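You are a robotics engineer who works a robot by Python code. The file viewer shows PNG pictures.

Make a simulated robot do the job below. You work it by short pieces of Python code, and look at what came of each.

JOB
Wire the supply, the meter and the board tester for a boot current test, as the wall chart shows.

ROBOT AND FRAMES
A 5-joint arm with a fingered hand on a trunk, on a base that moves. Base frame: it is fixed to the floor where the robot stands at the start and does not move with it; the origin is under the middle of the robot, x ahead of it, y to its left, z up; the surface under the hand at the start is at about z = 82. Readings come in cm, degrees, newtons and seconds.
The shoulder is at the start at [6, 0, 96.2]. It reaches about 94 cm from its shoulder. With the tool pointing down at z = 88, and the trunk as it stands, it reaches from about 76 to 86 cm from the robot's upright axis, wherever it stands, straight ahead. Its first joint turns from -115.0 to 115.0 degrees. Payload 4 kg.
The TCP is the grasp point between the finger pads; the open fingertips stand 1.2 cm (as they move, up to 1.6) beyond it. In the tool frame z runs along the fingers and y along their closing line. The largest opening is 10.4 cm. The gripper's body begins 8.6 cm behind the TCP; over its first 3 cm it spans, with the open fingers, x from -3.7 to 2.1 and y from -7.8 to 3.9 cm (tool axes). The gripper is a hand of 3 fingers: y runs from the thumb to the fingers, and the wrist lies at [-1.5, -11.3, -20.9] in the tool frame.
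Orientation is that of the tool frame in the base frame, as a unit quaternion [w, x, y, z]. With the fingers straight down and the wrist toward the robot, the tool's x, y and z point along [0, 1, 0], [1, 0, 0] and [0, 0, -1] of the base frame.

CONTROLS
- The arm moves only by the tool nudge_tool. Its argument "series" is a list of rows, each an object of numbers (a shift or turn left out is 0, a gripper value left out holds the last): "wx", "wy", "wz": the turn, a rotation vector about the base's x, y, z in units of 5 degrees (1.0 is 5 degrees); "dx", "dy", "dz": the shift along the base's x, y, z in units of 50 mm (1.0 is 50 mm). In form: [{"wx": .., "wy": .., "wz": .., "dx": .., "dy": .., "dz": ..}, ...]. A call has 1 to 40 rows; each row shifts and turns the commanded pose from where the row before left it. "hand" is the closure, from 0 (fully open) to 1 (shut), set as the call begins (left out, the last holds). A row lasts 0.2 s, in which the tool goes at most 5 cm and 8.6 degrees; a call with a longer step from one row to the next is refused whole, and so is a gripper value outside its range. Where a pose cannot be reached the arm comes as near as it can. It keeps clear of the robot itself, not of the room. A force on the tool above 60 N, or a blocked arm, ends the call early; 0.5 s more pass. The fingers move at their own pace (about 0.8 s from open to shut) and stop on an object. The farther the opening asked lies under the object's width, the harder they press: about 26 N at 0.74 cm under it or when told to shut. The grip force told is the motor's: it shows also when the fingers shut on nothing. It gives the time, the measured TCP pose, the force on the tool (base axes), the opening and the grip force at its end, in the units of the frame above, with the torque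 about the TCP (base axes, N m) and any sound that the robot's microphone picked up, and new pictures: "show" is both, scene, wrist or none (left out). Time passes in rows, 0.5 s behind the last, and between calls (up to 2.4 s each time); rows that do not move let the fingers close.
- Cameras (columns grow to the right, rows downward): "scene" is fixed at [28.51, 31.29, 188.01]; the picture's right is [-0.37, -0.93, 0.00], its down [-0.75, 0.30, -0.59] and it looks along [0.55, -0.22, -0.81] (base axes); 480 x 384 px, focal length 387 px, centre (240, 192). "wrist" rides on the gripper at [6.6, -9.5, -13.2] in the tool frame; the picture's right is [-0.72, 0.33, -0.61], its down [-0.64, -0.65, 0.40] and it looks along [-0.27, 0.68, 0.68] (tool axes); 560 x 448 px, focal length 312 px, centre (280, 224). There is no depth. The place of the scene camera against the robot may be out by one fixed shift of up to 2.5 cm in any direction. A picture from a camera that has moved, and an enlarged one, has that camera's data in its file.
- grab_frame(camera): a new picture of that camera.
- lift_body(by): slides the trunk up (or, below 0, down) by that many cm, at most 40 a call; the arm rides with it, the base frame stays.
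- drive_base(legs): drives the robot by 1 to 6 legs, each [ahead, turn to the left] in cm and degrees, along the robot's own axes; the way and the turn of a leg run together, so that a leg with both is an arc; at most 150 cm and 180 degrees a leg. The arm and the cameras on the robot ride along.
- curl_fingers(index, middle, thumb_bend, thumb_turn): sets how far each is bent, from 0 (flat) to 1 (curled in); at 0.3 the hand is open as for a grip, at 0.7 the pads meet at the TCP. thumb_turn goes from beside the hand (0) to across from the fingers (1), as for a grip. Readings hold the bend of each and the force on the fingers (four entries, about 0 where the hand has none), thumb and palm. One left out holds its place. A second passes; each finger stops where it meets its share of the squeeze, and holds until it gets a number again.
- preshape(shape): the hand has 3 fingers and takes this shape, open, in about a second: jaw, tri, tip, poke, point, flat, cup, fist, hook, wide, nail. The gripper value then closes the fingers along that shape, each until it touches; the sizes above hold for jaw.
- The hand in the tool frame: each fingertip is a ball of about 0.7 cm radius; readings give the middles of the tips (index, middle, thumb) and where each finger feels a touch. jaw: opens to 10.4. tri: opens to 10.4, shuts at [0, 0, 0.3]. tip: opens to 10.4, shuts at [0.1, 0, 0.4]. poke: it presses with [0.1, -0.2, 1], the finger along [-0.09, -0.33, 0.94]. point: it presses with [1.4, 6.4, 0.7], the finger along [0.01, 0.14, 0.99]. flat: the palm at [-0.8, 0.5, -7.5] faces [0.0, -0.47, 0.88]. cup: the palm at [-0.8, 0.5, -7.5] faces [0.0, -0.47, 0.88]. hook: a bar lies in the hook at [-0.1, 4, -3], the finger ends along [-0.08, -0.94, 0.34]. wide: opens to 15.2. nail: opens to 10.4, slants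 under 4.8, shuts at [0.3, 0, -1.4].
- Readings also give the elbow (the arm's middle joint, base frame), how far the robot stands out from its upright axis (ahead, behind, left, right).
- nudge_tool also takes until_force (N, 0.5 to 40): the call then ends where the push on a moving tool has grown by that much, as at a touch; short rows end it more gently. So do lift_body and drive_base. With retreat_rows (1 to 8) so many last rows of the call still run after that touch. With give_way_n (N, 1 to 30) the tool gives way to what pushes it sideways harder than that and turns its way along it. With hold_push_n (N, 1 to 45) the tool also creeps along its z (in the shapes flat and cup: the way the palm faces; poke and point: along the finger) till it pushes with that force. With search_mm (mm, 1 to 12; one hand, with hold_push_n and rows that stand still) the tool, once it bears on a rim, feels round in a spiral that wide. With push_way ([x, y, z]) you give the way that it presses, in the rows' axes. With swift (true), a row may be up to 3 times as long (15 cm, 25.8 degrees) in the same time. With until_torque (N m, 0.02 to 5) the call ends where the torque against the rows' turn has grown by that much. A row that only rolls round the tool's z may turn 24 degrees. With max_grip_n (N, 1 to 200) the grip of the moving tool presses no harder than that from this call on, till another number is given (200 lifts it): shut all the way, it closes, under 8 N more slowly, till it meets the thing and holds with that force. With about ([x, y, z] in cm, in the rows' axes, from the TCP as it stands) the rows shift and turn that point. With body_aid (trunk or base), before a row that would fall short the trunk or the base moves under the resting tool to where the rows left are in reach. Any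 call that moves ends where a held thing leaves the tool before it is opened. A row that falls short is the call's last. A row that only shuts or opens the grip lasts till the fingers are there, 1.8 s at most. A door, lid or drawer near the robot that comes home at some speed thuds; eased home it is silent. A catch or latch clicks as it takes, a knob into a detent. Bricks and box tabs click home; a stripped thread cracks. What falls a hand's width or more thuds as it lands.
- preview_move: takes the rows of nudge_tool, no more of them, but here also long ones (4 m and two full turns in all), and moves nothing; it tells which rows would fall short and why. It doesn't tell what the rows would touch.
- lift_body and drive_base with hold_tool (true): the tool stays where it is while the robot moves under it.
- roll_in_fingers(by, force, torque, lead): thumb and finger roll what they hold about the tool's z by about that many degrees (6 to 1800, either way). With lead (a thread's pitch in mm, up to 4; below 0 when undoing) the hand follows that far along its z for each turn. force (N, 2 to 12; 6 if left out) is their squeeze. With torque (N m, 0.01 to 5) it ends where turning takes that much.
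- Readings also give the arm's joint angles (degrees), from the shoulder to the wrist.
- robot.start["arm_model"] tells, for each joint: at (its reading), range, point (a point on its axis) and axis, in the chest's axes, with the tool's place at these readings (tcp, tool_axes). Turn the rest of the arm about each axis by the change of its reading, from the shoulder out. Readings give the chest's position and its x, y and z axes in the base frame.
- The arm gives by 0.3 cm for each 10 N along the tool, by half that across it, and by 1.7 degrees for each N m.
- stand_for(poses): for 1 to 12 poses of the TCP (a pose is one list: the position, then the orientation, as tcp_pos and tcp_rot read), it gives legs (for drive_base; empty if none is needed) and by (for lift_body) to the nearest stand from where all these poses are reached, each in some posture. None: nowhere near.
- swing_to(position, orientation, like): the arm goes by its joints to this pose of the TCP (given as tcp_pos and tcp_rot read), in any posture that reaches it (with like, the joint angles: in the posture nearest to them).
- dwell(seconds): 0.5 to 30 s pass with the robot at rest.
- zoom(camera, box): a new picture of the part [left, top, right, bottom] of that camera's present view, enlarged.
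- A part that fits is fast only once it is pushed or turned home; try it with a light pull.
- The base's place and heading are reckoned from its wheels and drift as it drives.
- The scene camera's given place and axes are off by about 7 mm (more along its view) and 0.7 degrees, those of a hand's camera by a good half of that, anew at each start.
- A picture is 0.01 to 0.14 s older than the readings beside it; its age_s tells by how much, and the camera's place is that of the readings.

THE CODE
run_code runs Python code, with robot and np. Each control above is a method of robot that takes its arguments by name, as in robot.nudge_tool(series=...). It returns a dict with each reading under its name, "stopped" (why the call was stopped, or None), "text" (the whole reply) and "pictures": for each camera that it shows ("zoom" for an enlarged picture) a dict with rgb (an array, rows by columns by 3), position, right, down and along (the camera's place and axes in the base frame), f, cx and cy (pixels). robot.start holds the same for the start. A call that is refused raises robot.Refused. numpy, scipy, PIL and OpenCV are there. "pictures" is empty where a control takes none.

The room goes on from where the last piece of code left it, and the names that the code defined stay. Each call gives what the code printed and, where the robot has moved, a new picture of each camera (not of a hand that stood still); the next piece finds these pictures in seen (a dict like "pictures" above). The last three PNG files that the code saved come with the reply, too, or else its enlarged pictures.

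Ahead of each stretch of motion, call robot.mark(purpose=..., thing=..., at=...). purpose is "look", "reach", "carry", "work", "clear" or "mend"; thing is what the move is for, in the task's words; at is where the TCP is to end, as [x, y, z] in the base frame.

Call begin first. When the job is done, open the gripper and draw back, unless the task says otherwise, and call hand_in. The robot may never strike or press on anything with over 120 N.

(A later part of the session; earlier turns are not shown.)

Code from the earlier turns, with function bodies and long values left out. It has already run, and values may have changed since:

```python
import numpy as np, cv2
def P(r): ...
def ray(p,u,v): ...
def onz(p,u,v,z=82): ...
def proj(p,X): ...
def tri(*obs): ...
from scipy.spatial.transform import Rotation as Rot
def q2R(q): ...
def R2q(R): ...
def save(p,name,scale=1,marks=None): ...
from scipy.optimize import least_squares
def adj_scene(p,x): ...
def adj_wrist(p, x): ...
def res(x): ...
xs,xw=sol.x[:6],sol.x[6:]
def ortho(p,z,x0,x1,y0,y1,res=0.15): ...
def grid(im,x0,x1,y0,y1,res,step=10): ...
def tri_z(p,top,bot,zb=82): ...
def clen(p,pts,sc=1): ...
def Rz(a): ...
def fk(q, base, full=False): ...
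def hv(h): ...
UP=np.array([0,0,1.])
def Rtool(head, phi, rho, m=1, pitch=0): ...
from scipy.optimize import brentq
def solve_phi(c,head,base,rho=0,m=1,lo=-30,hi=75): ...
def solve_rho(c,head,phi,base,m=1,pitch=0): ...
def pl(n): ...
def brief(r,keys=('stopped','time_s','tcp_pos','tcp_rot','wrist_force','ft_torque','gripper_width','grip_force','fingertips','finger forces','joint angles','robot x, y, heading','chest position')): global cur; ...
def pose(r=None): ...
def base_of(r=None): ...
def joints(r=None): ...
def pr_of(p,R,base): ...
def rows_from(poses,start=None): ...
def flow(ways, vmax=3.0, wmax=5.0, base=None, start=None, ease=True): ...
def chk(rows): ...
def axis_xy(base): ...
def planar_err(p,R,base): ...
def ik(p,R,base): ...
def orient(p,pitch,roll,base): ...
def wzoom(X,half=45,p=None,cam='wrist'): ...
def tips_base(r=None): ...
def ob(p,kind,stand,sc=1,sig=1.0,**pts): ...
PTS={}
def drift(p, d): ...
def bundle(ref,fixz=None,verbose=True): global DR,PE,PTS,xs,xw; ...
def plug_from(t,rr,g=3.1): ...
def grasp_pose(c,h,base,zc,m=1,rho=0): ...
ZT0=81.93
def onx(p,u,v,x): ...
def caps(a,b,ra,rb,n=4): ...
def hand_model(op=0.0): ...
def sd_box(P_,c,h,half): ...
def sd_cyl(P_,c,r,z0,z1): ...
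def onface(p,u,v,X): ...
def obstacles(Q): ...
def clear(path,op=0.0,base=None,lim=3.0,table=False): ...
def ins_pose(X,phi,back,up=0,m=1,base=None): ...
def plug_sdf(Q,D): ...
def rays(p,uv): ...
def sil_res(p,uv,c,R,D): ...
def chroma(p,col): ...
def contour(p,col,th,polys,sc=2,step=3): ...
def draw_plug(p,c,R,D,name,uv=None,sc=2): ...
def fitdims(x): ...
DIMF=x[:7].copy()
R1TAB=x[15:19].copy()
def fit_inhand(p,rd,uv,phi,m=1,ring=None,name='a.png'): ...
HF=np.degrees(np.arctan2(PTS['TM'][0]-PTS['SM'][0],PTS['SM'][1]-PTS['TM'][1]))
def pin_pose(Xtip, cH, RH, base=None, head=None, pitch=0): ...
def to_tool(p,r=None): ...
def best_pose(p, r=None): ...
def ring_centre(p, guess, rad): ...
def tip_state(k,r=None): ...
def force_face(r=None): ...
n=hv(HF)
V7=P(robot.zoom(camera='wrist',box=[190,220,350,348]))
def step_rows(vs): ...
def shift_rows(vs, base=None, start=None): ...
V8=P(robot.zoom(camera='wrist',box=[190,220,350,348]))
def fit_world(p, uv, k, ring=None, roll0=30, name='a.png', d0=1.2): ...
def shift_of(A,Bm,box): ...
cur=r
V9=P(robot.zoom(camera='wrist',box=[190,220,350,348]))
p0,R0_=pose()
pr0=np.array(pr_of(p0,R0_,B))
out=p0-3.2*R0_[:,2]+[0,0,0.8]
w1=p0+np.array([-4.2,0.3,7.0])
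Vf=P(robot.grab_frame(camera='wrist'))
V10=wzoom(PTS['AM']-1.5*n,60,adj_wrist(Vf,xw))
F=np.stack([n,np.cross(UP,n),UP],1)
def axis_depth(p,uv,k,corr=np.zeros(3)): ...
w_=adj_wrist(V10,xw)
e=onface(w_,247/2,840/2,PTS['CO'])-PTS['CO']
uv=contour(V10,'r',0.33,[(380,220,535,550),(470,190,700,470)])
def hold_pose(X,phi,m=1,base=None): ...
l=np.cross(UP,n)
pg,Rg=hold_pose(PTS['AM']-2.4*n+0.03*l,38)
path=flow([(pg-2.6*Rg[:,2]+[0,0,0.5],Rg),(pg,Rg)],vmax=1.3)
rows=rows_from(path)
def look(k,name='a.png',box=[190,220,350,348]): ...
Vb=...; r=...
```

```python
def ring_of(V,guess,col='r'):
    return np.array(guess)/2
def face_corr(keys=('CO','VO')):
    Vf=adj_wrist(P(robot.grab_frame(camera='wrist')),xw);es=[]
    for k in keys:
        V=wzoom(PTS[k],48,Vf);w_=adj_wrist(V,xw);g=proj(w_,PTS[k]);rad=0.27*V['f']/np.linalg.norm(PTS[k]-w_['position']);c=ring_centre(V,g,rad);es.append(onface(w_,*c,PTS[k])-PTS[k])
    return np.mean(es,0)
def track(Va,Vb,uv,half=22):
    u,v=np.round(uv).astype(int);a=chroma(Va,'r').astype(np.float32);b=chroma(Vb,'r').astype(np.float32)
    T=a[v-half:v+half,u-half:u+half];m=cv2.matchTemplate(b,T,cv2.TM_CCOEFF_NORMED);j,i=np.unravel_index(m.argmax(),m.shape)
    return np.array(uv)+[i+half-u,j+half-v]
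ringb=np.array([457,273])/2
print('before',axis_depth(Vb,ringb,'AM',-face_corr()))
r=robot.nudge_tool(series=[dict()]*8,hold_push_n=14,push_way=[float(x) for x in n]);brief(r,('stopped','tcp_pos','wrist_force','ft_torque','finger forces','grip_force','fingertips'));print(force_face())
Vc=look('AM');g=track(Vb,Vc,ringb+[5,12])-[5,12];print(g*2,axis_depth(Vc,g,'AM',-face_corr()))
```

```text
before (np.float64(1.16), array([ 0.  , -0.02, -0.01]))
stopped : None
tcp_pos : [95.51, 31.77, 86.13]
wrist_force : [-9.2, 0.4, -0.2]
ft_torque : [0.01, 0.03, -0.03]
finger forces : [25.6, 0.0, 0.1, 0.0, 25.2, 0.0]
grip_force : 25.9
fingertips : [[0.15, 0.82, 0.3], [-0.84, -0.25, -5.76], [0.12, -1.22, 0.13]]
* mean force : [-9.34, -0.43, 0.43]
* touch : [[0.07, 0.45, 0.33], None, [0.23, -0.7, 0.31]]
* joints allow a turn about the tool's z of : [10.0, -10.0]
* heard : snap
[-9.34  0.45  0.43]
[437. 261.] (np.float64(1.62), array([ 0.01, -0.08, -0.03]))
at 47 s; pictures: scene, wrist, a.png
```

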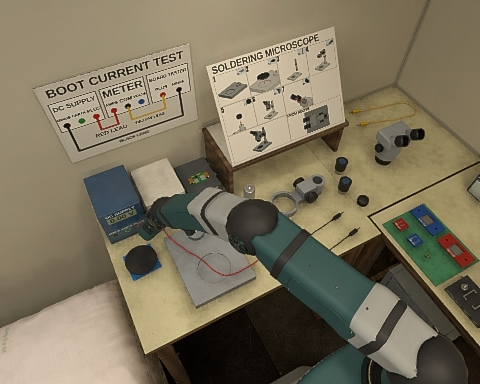

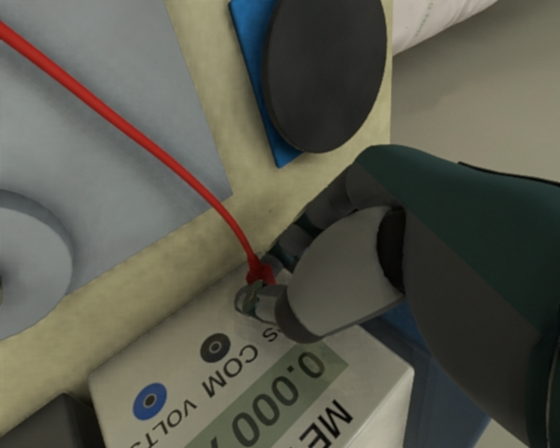

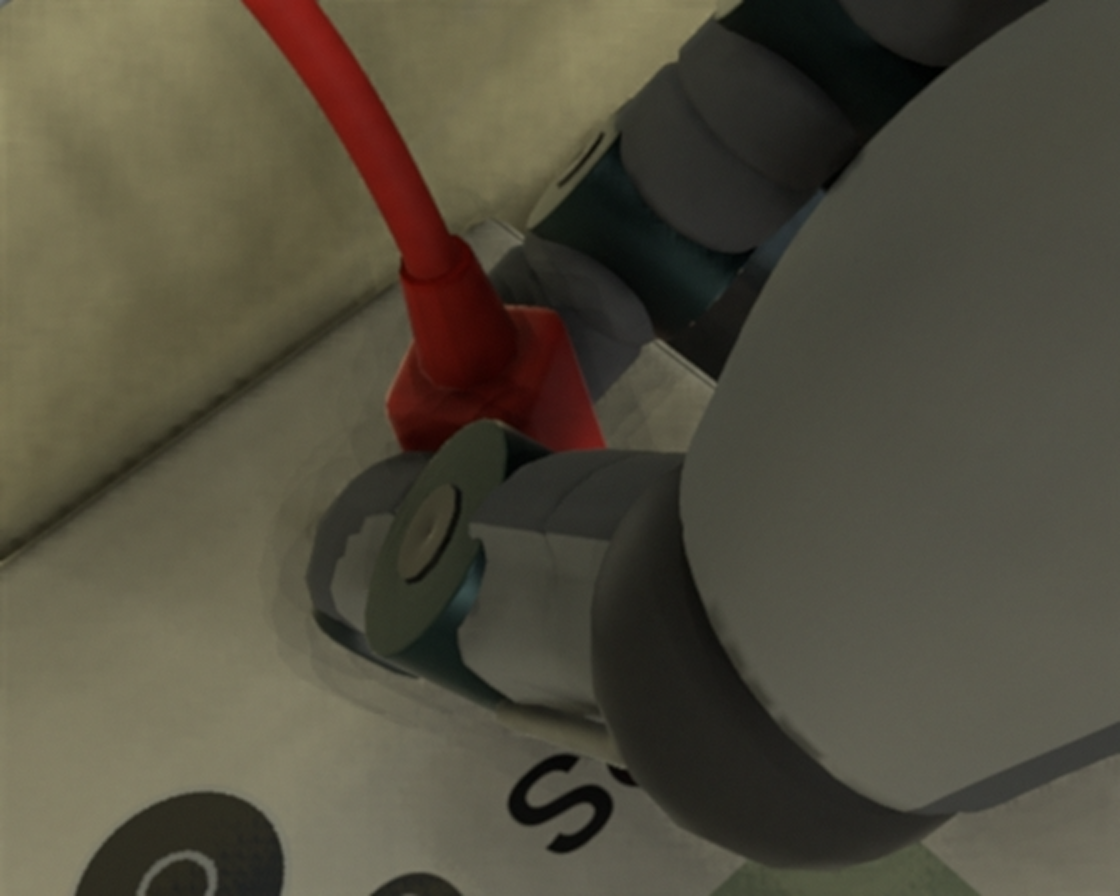

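```python
r=robot.nudge_tool(series=step_rows([-0.17*n]*3)+[dict()]*3);brief(r,('stopped','tcp_pos','wrist_force','grip_force'));print(force_face())
Vd=look('AM');g2=track(Vc,Vd,g+[5,12])-[5,12];print(g2*2,axis_depth(Vd,g2,'AM',-face_corr()))
B=base_of();p0,R0_=pose();pr0=np.array(pr_of(p0,R0_,B))
c,h=plug_from(PTS['r1t'],PTS['r1r'],3.0);pg,Rg,phi=grasp_pose(c,h,B,82.85)
pre=pg+[0,0,5.5];pr1=np.array(pr_of(pre,Rg,B))
out=p0-3.2*R0_[:,2]+[0,0,0.8]
path=[(p0,R0_)]*2+flow([(out,pr0),(np.array([83,24,95.]),pr0),(np.array([74.5,7,95.]),pr0*0.55+pr1*0.45),(np.array([76,-6,91.5]),pr0*0.1+pr1*0.9),(pre,pr1)],vmax=2.6)
rows=rows_from(path);chk(rows);print(clear(path,0.5,lim=4))
```

```text
stopped : None
tcp_pos : [95.37, 31.66, 86.11]
wrist_force : [0.2, 1.0, 0.4]
grip_force : 26.0
* mean force : [0.3, 0.64, 0.02]
* touch : [[0.13, 0.41, 0.3], None, [0.12, -0.78, 0.29]]
* joints allow a turn about the tool's z of : [10.0, -10.0]
[0.36 0.61 0.02]
[449. 277.] (np.float64(1.71), array([ 0.01, -0.11, -0.04]))
29 rows, max step 2.84 7.48
{'supply': (1.9, 'middle', 1), 'meter': (0.8, 'index', 1), 'plate': (3.5, 'index', 0), 'ring': (2.6, 'index', 28), 'disc': (2.7, 'index', 0)}
at 48 s; pictures: scene, wrist, a.png
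```

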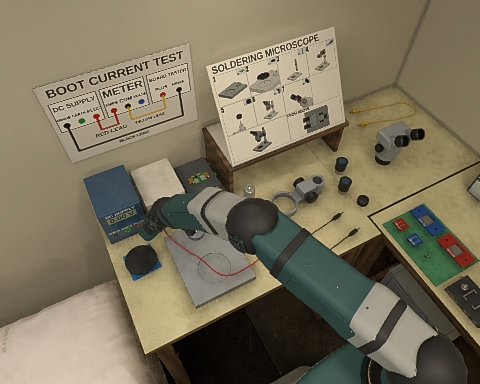

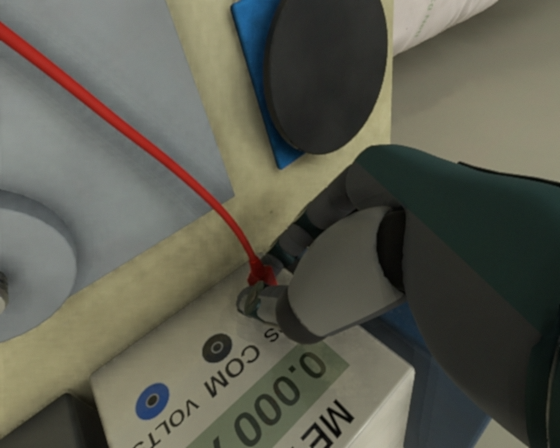

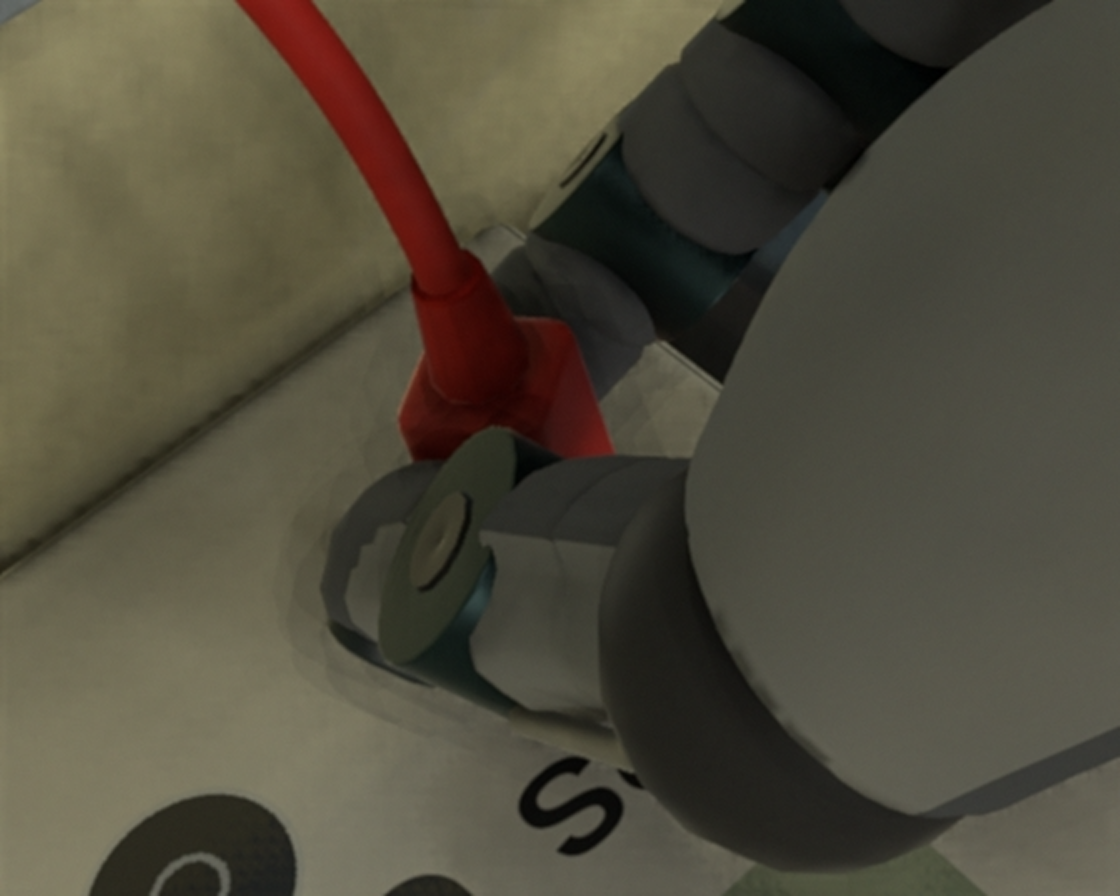

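```python
r=robot.nudge_tool(series=step_rows([-0.14*n])+[dict()]*3);brief(r,('stopped','tcp_pos'));print(force_face())
Vd=look('AM');g2=track(Vc,Vd,g+[5,12])-[5,12];dd=axis_depth(Vd,g2,'AM',-face_corr());print(dd)
if dd[0]>1.5 and force_face()[0]>1:
    p0,R0_=pose()
    path=[(p0,R0_)]*2+flow([(out,pr0),(np.array([83,24,95.]),pr0),(np.array([74.5,7,95.]),pr0*0.55+pr1*0.45),(np.array([76,-6,91.5]),pr0*0.1+pr1*0.9),(pre,pr1)],vmax=2.6)
    rows=rows_from(path);chk(rows)
    robot.mark(purpose='reach',thing='red lead, second plug',at=[float(x) for x in pg])
    r=robot.nudge_tool(series=rows,hand=0.795);brief(r)
    Vf=P(robot.grab_frame(camera='wrist'));V11=wzoom(c,70,adj_wrist(Vf,xw));draw_plug(adj_wrist(V11,xw),R1TAB[:3],Rz(R1TAB[3]),DIMF,'a.png')
    save(P(robot.zoom(camera='scene',box=[120,170,320,330])),'b.png',2)
```

```text
stopped : None
tcp_pos : [95.33, 31.63, 86.12]
* mean force : [2.88, 1.29, 0.1]
* touch : [[0.13, 0.5, 0.28], None, [0.02, -0.74, 0.27]]
* joints allow a turn about the tool's z of : [10.0, -10.0]
[2.99 1.01 0.1 ]
(np.float64(1.73), array([ 0.01, -0.1 , -0.04]))
29 rows, max step 2.84 7.48
stopped : None
time_s : 55.6
tcp_pos : [78.97, -12.17, 88.76]
tcp_rot : [0.199, 0.568, 0.785, -0.146]
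wrist_force : [0.0, 0.4, 0.2]
ft_torque : [-0.02, 0.03, -0.03]
gripper_width : 2.35
grip_force : 0.1
fingertips : [[0.03, 1.83, 0.41], [-0.78, -0.36, -4.63], [0.02, -1.92, 0.29]]
finger forces : [0.0, 0.0, 0.0, 0.0, 0.0, 0.1]
joint angles : [19.4, 50.8, 0.0, 121.7, 0.0, -37.9, -42.2]
robot x, y, heading : [23.9, 0.98, 4.9]
chest position : [23.66, 1.03, 123.91]
* joints allow a turn about the tool's z of : [0.0, 0.0]
at 56 s; pictures: scene, wrist, a.png, b.png
```

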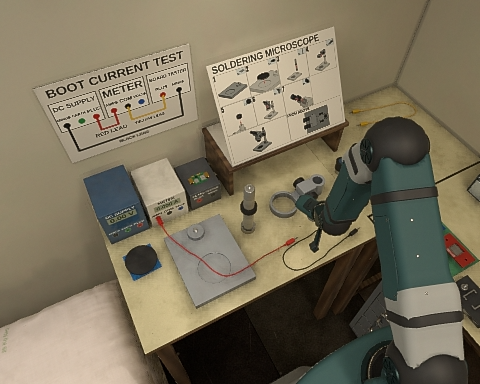

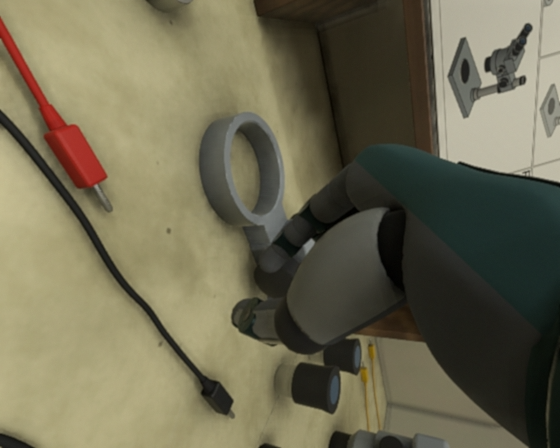

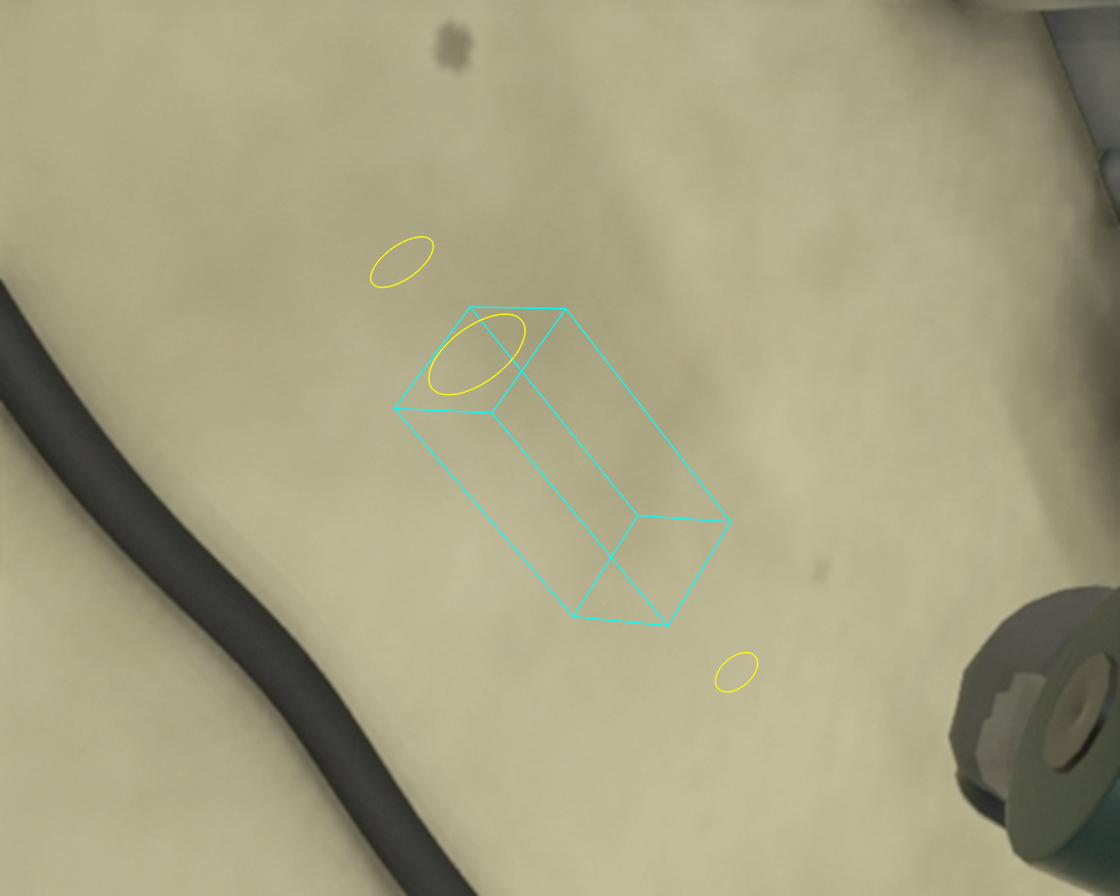

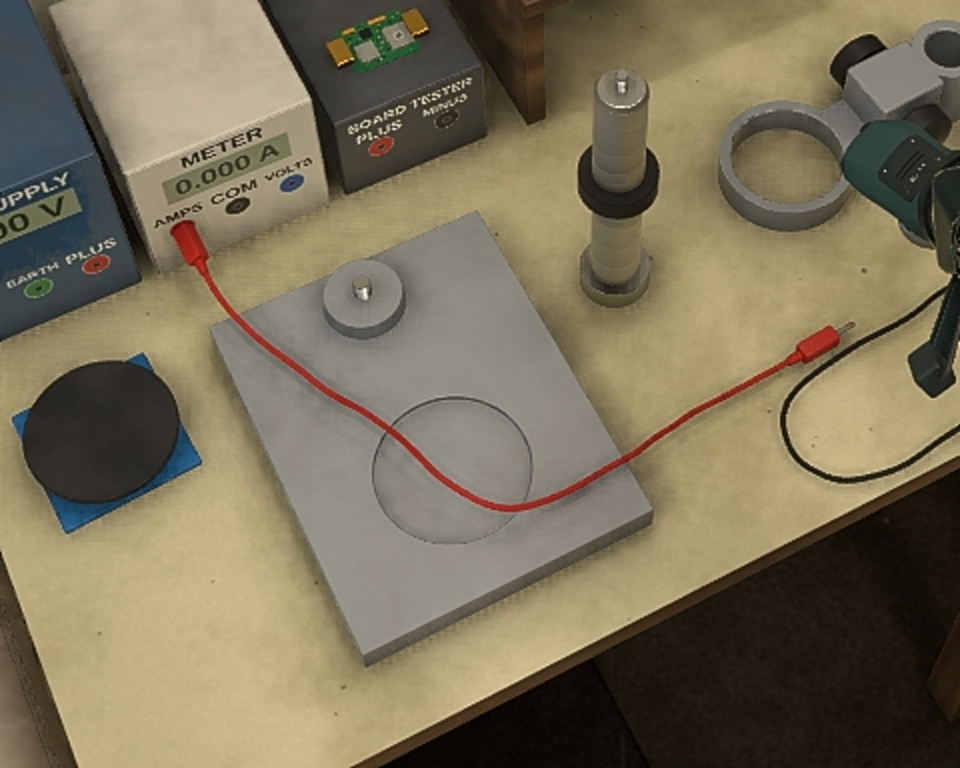

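```python
V12=P(robot.zoom(camera='wrist',box=[0,90,170,226]));S12=P(robot.zoom(camera='scene',box=[250,210,330,274]))
def fit_table(views,c0,h0,names=('a.png','b.png')):
    def f(x):
        R=Rz(x[3]);return np.concatenate([sil_res(p,uv,x[:3],R,DIMF)/sg for p,uv,sg in views]+[[(x[2]-ZT0-0.58)/0.03]])
    s_=least_squares(f,np.r_[c0,h0],loss='soft_l1',diff_step=1e-5,x_scale=[.1,.1,.1,2]);x=s_.x;print(x,'rms',np.sqrt(np.mean(s_.fun**2)).round(2))
    for (p,uv,sg),nm in zip(views,names): draw_plug(p,x[:3],Rz(x[3]),DIMF,nm,uv)
    return x[:3],x[3]
w_=adj_wrist(V12,xw);sc_=adj_scene(S12,xs)
T=onz(w_,108*3.294,(207-90)*3.294,82.51);Rr=onz(w_,45*3.294,(106-90)*3.294,82.51);c0,h0=plug_from(T,Rr,2.8);print(T,Rr,c0,h0)
uv=contour(V12,'r',0.33,[(230,130,800,660)])
cP,hP=fit_table([(w_,uv,0.03)],c0,h0);draw_plug(sc_,cP,Rz(hP),DIMF,'b.png')
B=base_of();cg=cP-0.35*hv(hP);pg,Rg,phi=grasp_pose(cg,hP,B,82.85);print(pg,phi)
blk=np.array([onz(adj_wrist(Vf,xw),u,v,82.1) for u,v in[(5,120),(30,152),(55,183),(80,217),(100,250),(120,280)]]);print((blk-cP)@Rz(hP))
```

```text
[76.24 -6.32 82.51] [75.36 -1.37 82.51] [75.77 -3.66 82.51] -79.88419630446124
[ 75.8   -3.7   82.47 -79.78] rms 0.87
[75.78 -3.26 83.21] 12.821537755090759
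[[-2.29 -1.55 -0.37]
 [-0.9  -1.46 -0.37]
 [ 0.63 -1.33 -0.37]
 [ 2.46 -1.27 -0.37]
 [ 4.35 -1.38 -0.37]
 [ 6.32 -1.41 -0.37]]
at 56 s; pictures: a.png, b.png
```

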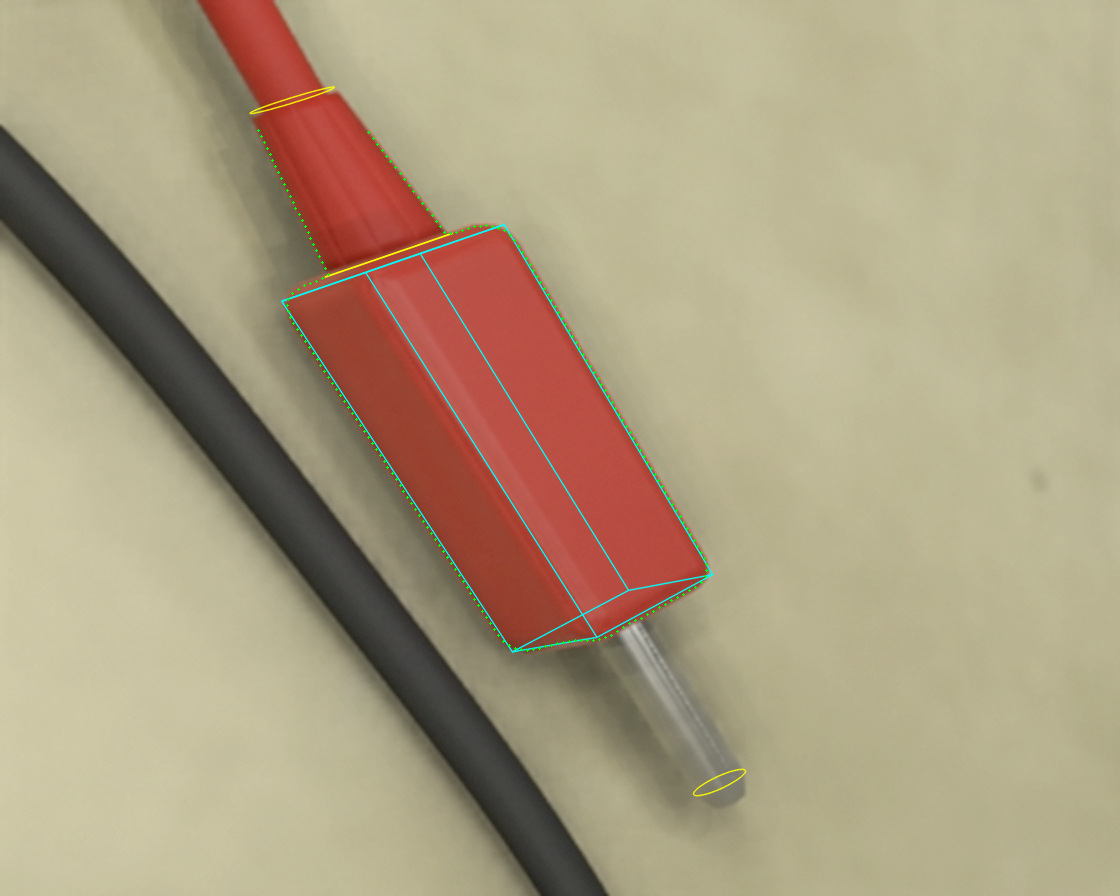

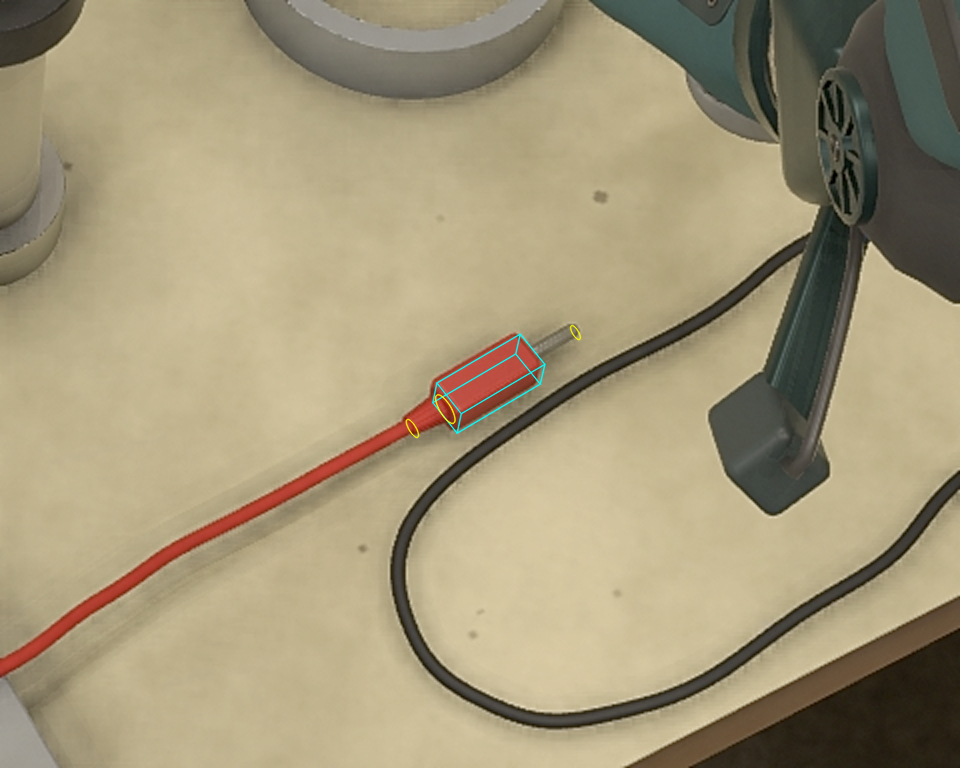

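```python
TIPZ=np.array([0,-0.06,0.33])
B=base_of();cg=cP-0.25*hv(hP);zc=ZT0+1.13
pg,Rg,phi=grasp_pose(cg,hP,B,zc)
piv=cg-6.0*hv(hP);slide=[grasp_pose(piv+6.0*hv(hP+d),hP+d,B,zc) for d in np.linspace(0,21,8)[1:]]
print([round(s_[2]) for s_ in slide],slide[-1][0]);print(clear([s_[:2] for s_ in slide],0.6))
path=flow([(pg+[0.3,-1.0,3.0],Rg),(pg,Rg)],vmax=1.5);rows=rows_from(path);chk(rows);print(clear(path,0.6))
robot.mark(purpose='reach',thing='red lead, second plug',at=[float(x) for x in pg])
r=robot.nudge_tool(series=rows);brief(r,('stopped','tcp_pos','wrist_force','finger forces'));print(pg,tips_base())
Va=look('r1','a.png')
if not r['stopped'] and max(r['finger forces'])<1.5:
    r=robot.nudge_tool(series=[dict()],hand=1.0,max_grip_n=4);brief(r,('stopped','tcp_pos','wrist_force','finger forces','gripper_width','fingertips'))
    Vb=look('r1','b.png')
```

```text
[15, 17, 20, 22, 25, 28, 31] [77.76 -2.5  83.34]
{'ring': (2.9, 'middle', 3)}
11 rows, max step 1.35 3.13
{'ring': (2.8, 'index', 0)}
stopped : None
tcp_pos : [75.77, -3.43, 83.38]
wrist_force : [0.1, -0.8, 0.0]
finger forces : [0.0, 0.1, 0.0, 0.0, 0.0, 0.0]
* joints allow a turn about the tool's z of : [0.0, 0.0]
[75.8  -3.37 83.38] [[77.59 -3.18 82.98]
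 [75.35 -3.23 88.07]
 [73.89 -3.8  83.08]]
stopped : None
tcp_pos : [75.74, -3.42, 83.42]
wrist_force : [-0.2, 0.2, 0.8]
finger forces : [4.9, 0.1, 0.1, 0.0, 4.6, 0.1]
gripper_width : 0.65
fingertips : [[0.17, 1.0, 0.39], [-0.81, -0.47, -5.03], [-0.03, -1.15, 0.3]]
* mean force : [0.05, 0.02, 0.56]
* touch : [[0.15, 0.46, 0.49], None, [0.03, -0.69, 0.26]]
* joints allow a turn about the tool's z of : [0.0, 0.0]
at 60 s; pictures: scene, wrist, a.png, b.png
```

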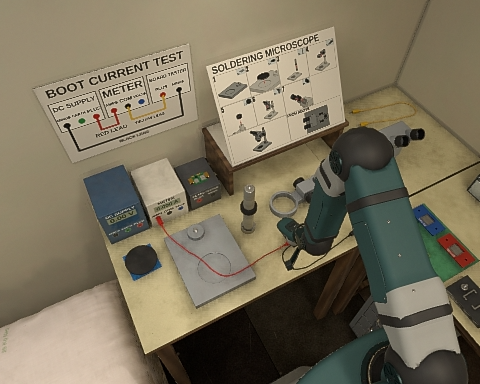

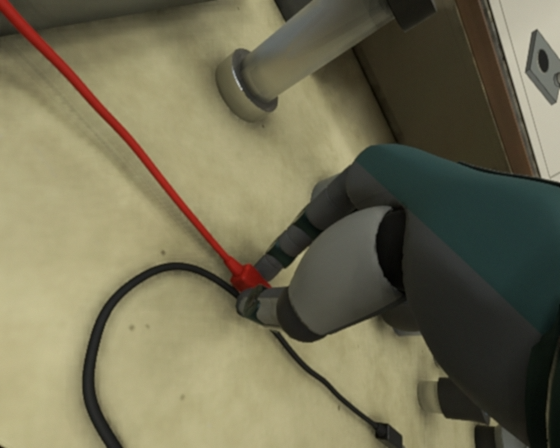

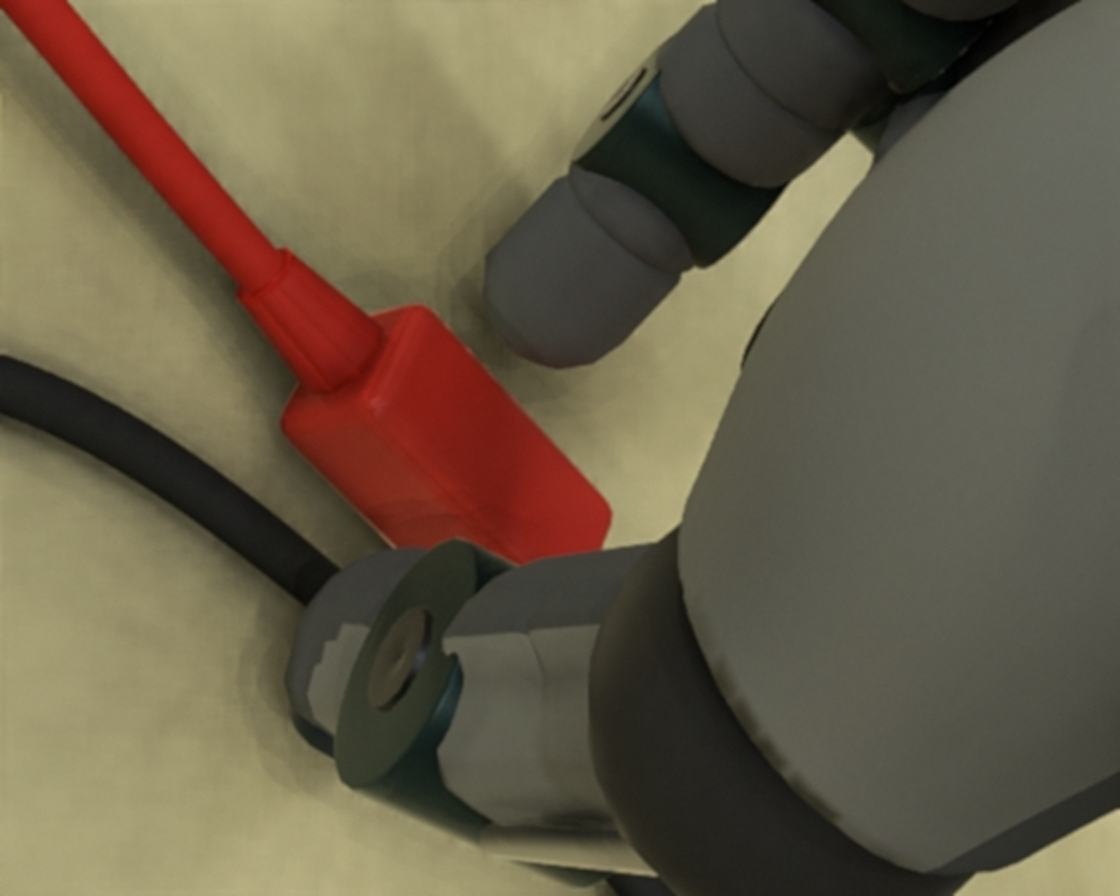

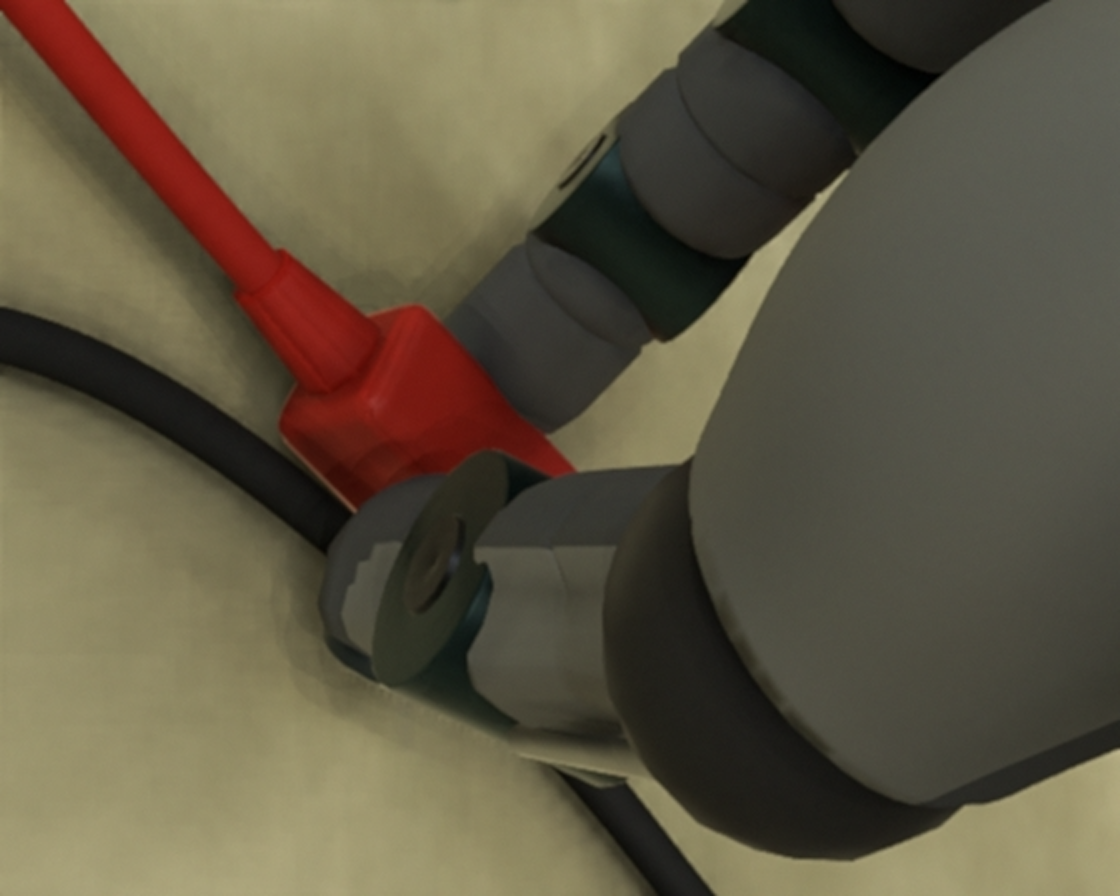

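```python
ds=[0,2,5.5,9.5,13.5,17,20,22,23,23,23];hs=[0.4,0.75,0.9,0.9,0.9,0.85,0.7,0.5,0.3,0.12,0.0]
path=[grasp_pose(piv+6.0*hv(hP+d),hP+d,B,zc+h_)[:2] for d,h_ in zip(ds,hs)];rows=rows_from(path);chk(rows)
robot.mark(purpose='carry',thing='red lead, second plug, clear of the black cord for a full grip',at=[float(x) for x in path[-1][0]])
r=robot.nudge_tool(series=rows);brief(r,('stopped','tcp_pos','wrist_force','finger forces','gripper_width','fingertips'));print(path[-1][0])
Vb=look('r1','b.png')
```

```text
11 rows, max step 0.41 5.27
stopped : None
tcp_pos : [77.89, -2.25, 83.38]
wrist_force : [0.4, -1.1, 1.8]
finger forces : [4.3, 0.0, 0.0, 0.1, 4.5, 0.1]
gripper_width : 0.64
fingertips : [[0.17, 1.0, 0.39], [-0.79, -0.37, -5.54], [-0.03, -1.15, 0.3]]
* touch : [[0.14, 0.51, 0.41], None, [-0.01, -0.63, 0.31]]
* joints allow a turn about the tool's z of : [0.0, 0.0]
[77.93 -2.38 83.34]
at 62 s; pictures: scene, wrist, b.png
```

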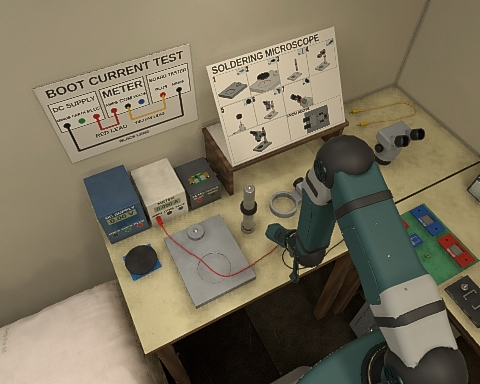

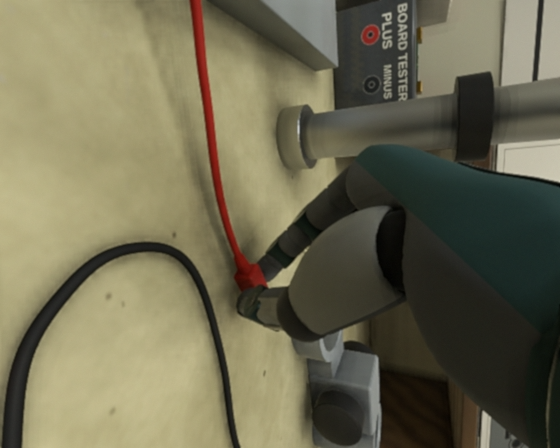

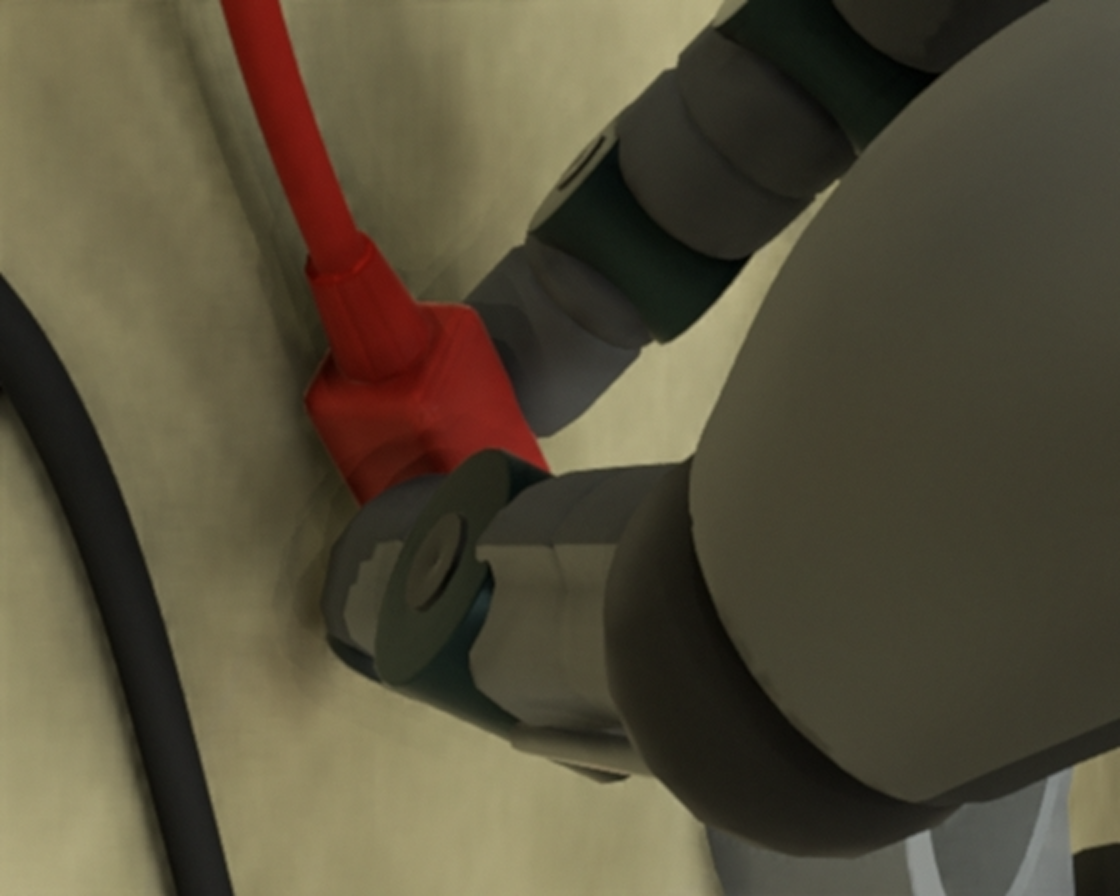

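```python
cg2=piv+6.0*hv(hP+23)-0.15*hv(hP+23);pg,Rg,PHI=grasp_pose(cg2,hP+23,B,ZT0+0.74,rho=-3.5);print(pg,PHI)
p0,R0_=pose();path=[(p0,R0_)]*2+flow([(pg,Rg)],vmax=0.13,wmax=1.5,ease=False);rows=rows_from(path)+[dict()]*2;chk(rows)
robot.mark(purpose='reach',thing='red lead, second plug',at=[float(x) for x in pg])
r=robot.nudge_tool(series=rows,hand=0.83);brief(r,('stopped','tcp_pos','wrist_force','finger forces','gripper_width','fingertips'));print(tips_base())
Va=look('r1','a.png');Vacur=cur
```

```text
[77.83 -2.26 82.94] 35.5012367011946
Traceback (most recent call last):
  File "code45", line 3, in <module>
    p0,R0_=pose();path=[(p0,R0_)]*2+flow([(pg,Rg)],vmax=0.13,wmax=1.5,ease=False);rows=rows_from(path)+[dict()]*2;chk(rows)
                                                                                                                  ~~~^^^^^^
  File "code14", line 33, in chk
    a=np.array([[r[k] for k in('dx','dy','dz','wx','wy','wz')] for r in rows])*5
                 ~^^^
KeyError: 'dx'
at 62 s; pictures: none, as the robot has not moved
```

```python
def chk(rows):
    a=np.array([[r.get(k,0) for k in('dx','dy','dz','wx','wy','wz')] for r in rows])*5
    print(len(rows),'rows, max step',np.linalg.norm(a[:,:3],axis=1).max().round(2),np.linalg.norm(a[:,3:],axis=1).max().round(2))
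chk(rows)
robot.mark(purpose='reach',thing='red lead, second plug',at=[float(x) for x in pg])
r=robot.nudge_tool(series=rows,hand=0.83);brief(r,('stopped','tcp_pos','wrist_force','finger forces','gripper_width','fingertips'));print(tips_base())
Va=look('r1','a.png');Vacur=cur
```

```text
8 rows, max step 0.11 1.0
stopped : None
tcp_pos : [77.7, -2.37, 83.1]
wrist_force : [-1.2, 0.6, 8.7]
finger forces : [0.1, 0.1, 0.1, 0.0, 8.0, 0.0]
gripper_width : 1.75
fingertips : [[-0.02, 1.54, 0.46], [-0.91, -0.46, -4.76], [-0.16, -1.62, 0.17]]
* mean force : [-0.97, 1.23, 7.73]
* touch : [None, None, [0.21, -1.88, 1.2]]
* joints allow a turn about the tool's z of : [0.0, 0.0]
[[79.16 -1.75 82.82]
 [76.   -1.05 87.46]
 [76.48 -3.45 82.97]]
at 65 s; pictures: scene, wrist, a.png
```

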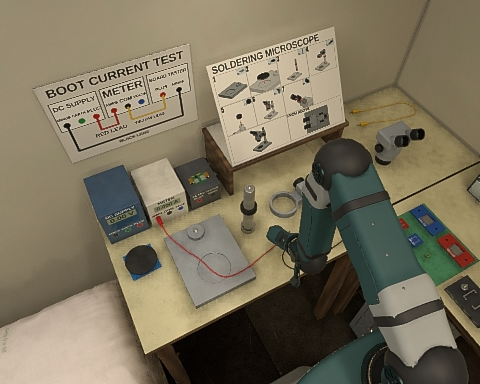

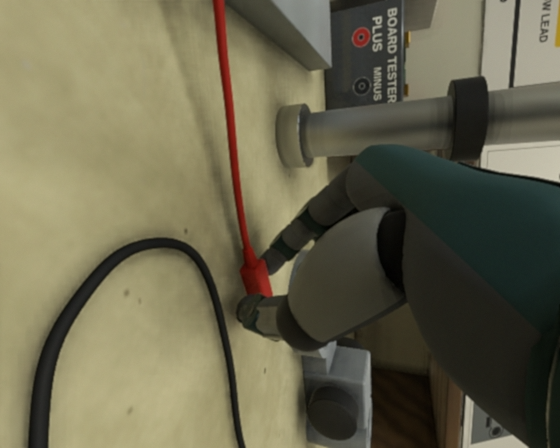

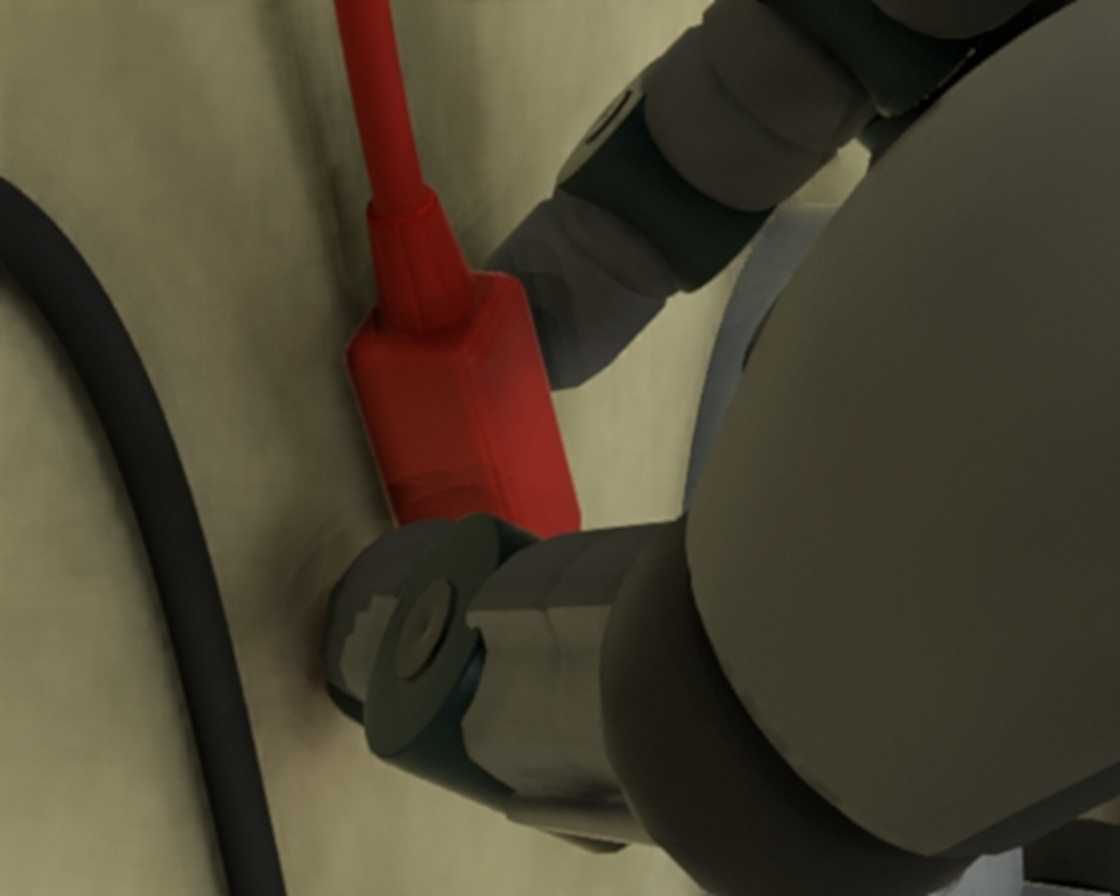

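```python
uv=contour(Va,'r',0.33,[(320,210,398,515),(425,195,620,520)])
cP2,hP2=fit_table([(adj_wrist(Va,xw),uv,0.03)],cg2+0.4*hv(hP+20),hP+18,names=('a.png',))
pg,Rg,PHI=grasp_pose(cP2-0.35*hv(hP2),hP2,B,ZT0+0.9,rho=0);print(pg,PHI,pose()[0])
```

```text
[ 77.95  -2.63  82.41 -65.65] rms 4.59
[77.8  -2.16 83.13] 23.40158800547529 [77.7  -2.37 83.1 ]
at 65 s; pictures: a.png
```

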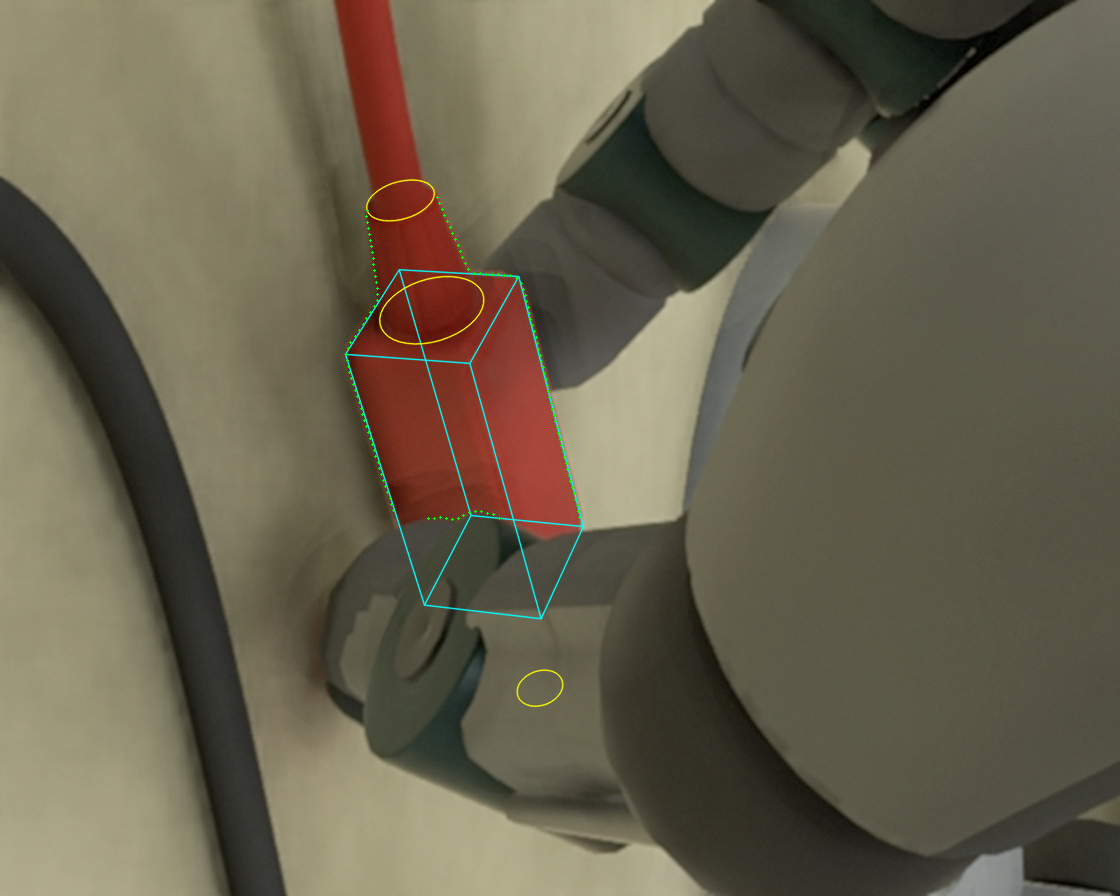

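```python
pg,Rg,PHI=grasp_pose(cP2-0.35*hv(hP2),hP2+2.0,B,ZT0+0.93,rho=0.5);print(pg,PHI)
rows=rows_from(flow([(pg,Rg)],vmax=0.2,wmax=3.5,ease=False));chk(rows)
r=robot.nudge_tool(series=rows);brief(r,('stopped','tcp_pos','wrist_force','finger forces'))
r=robot.nudge_tool(series=[dict()]*3,hand=1.0,max_grip_n=200);brief(r,('stopped','tcp_pos','wrist_force','finger forces','gripper_width','fingertips'))
Vb=look('r1','a.png',[210,235,330,331]);Vbcur=cur
p0,R0_=pose();pr0=np.array(pr_of(p0,R0_,B));hov=ins_pose(PTS['SP'],PHI,3.0,5.0);pr1=np.array(pr_of(*hov,B))
path=flow([(p0+[-0.3,0.3,3.5],pr0),(np.array([74,6,94.]),pr0*0.6+pr1*0.4),(np.array([77,22,97.]),pr0*0.1+pr1*0.9),hov],vmax=2.5,wmax=5);rows=rows_from(path);chk(rows)
print(clear(path,lim=5));print(robot.preview_move(series=rows)['text'])
```

```text
[77.8  -2.15 83.16] 25.050371747887564
4 rows, max step 0.06 3.28
stopped : None
tcp_pos : [77.96, -2.1, 83.3]
wrist_force : [2.2, -1.9, 8.3]
finger forces : [1.8, 0.0, 0.0, 0.1, 6.2, 0.0]
* touch : [[0.32, 1.73, 1.24], None, [0.41, -2.21, 1.21]]
* joints allow a turn about the tool's z of : [0.0, 0.0]
stopped : None
tcp_pos : [78.11, -2.03, 83.27]
wrist_force : [2.5, 0.9, 7.4]
finger forces : [33.6, 0.0, 0.0, 0.1, 25.7, 0.0]
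gripper_width : 0.27
fingertips : [[0.12, 1.05, 0.43], [-1.0, -0.37, -4.99], [0.05, -0.95, 0.27]]
* mean force : [2.1, -0.17, 8.29]
* touch : [[0.05, 0.9, 0.73], None, [0.01, -0.68, 0.34]]
* joints allow a turn about the tool's z of : [0.0, 0.0]
26 rows, max step 2.69 6.78
{'post': (3.3, 'palm', 0), 'supply': (4.0, 'index', 25), 'meter': (4.7, 'thumb', 25), 'ring': (2.8, 'middle', 0)}
every row is in reach
fingertips at the last pose, as now bent (base frame): [[91.5, 37.8, 90.1], [89.9, 39.2, 95.6], [91.6, 36.2, 91.3]]
at 67 s; pictures: scene, wrist, a.png
```

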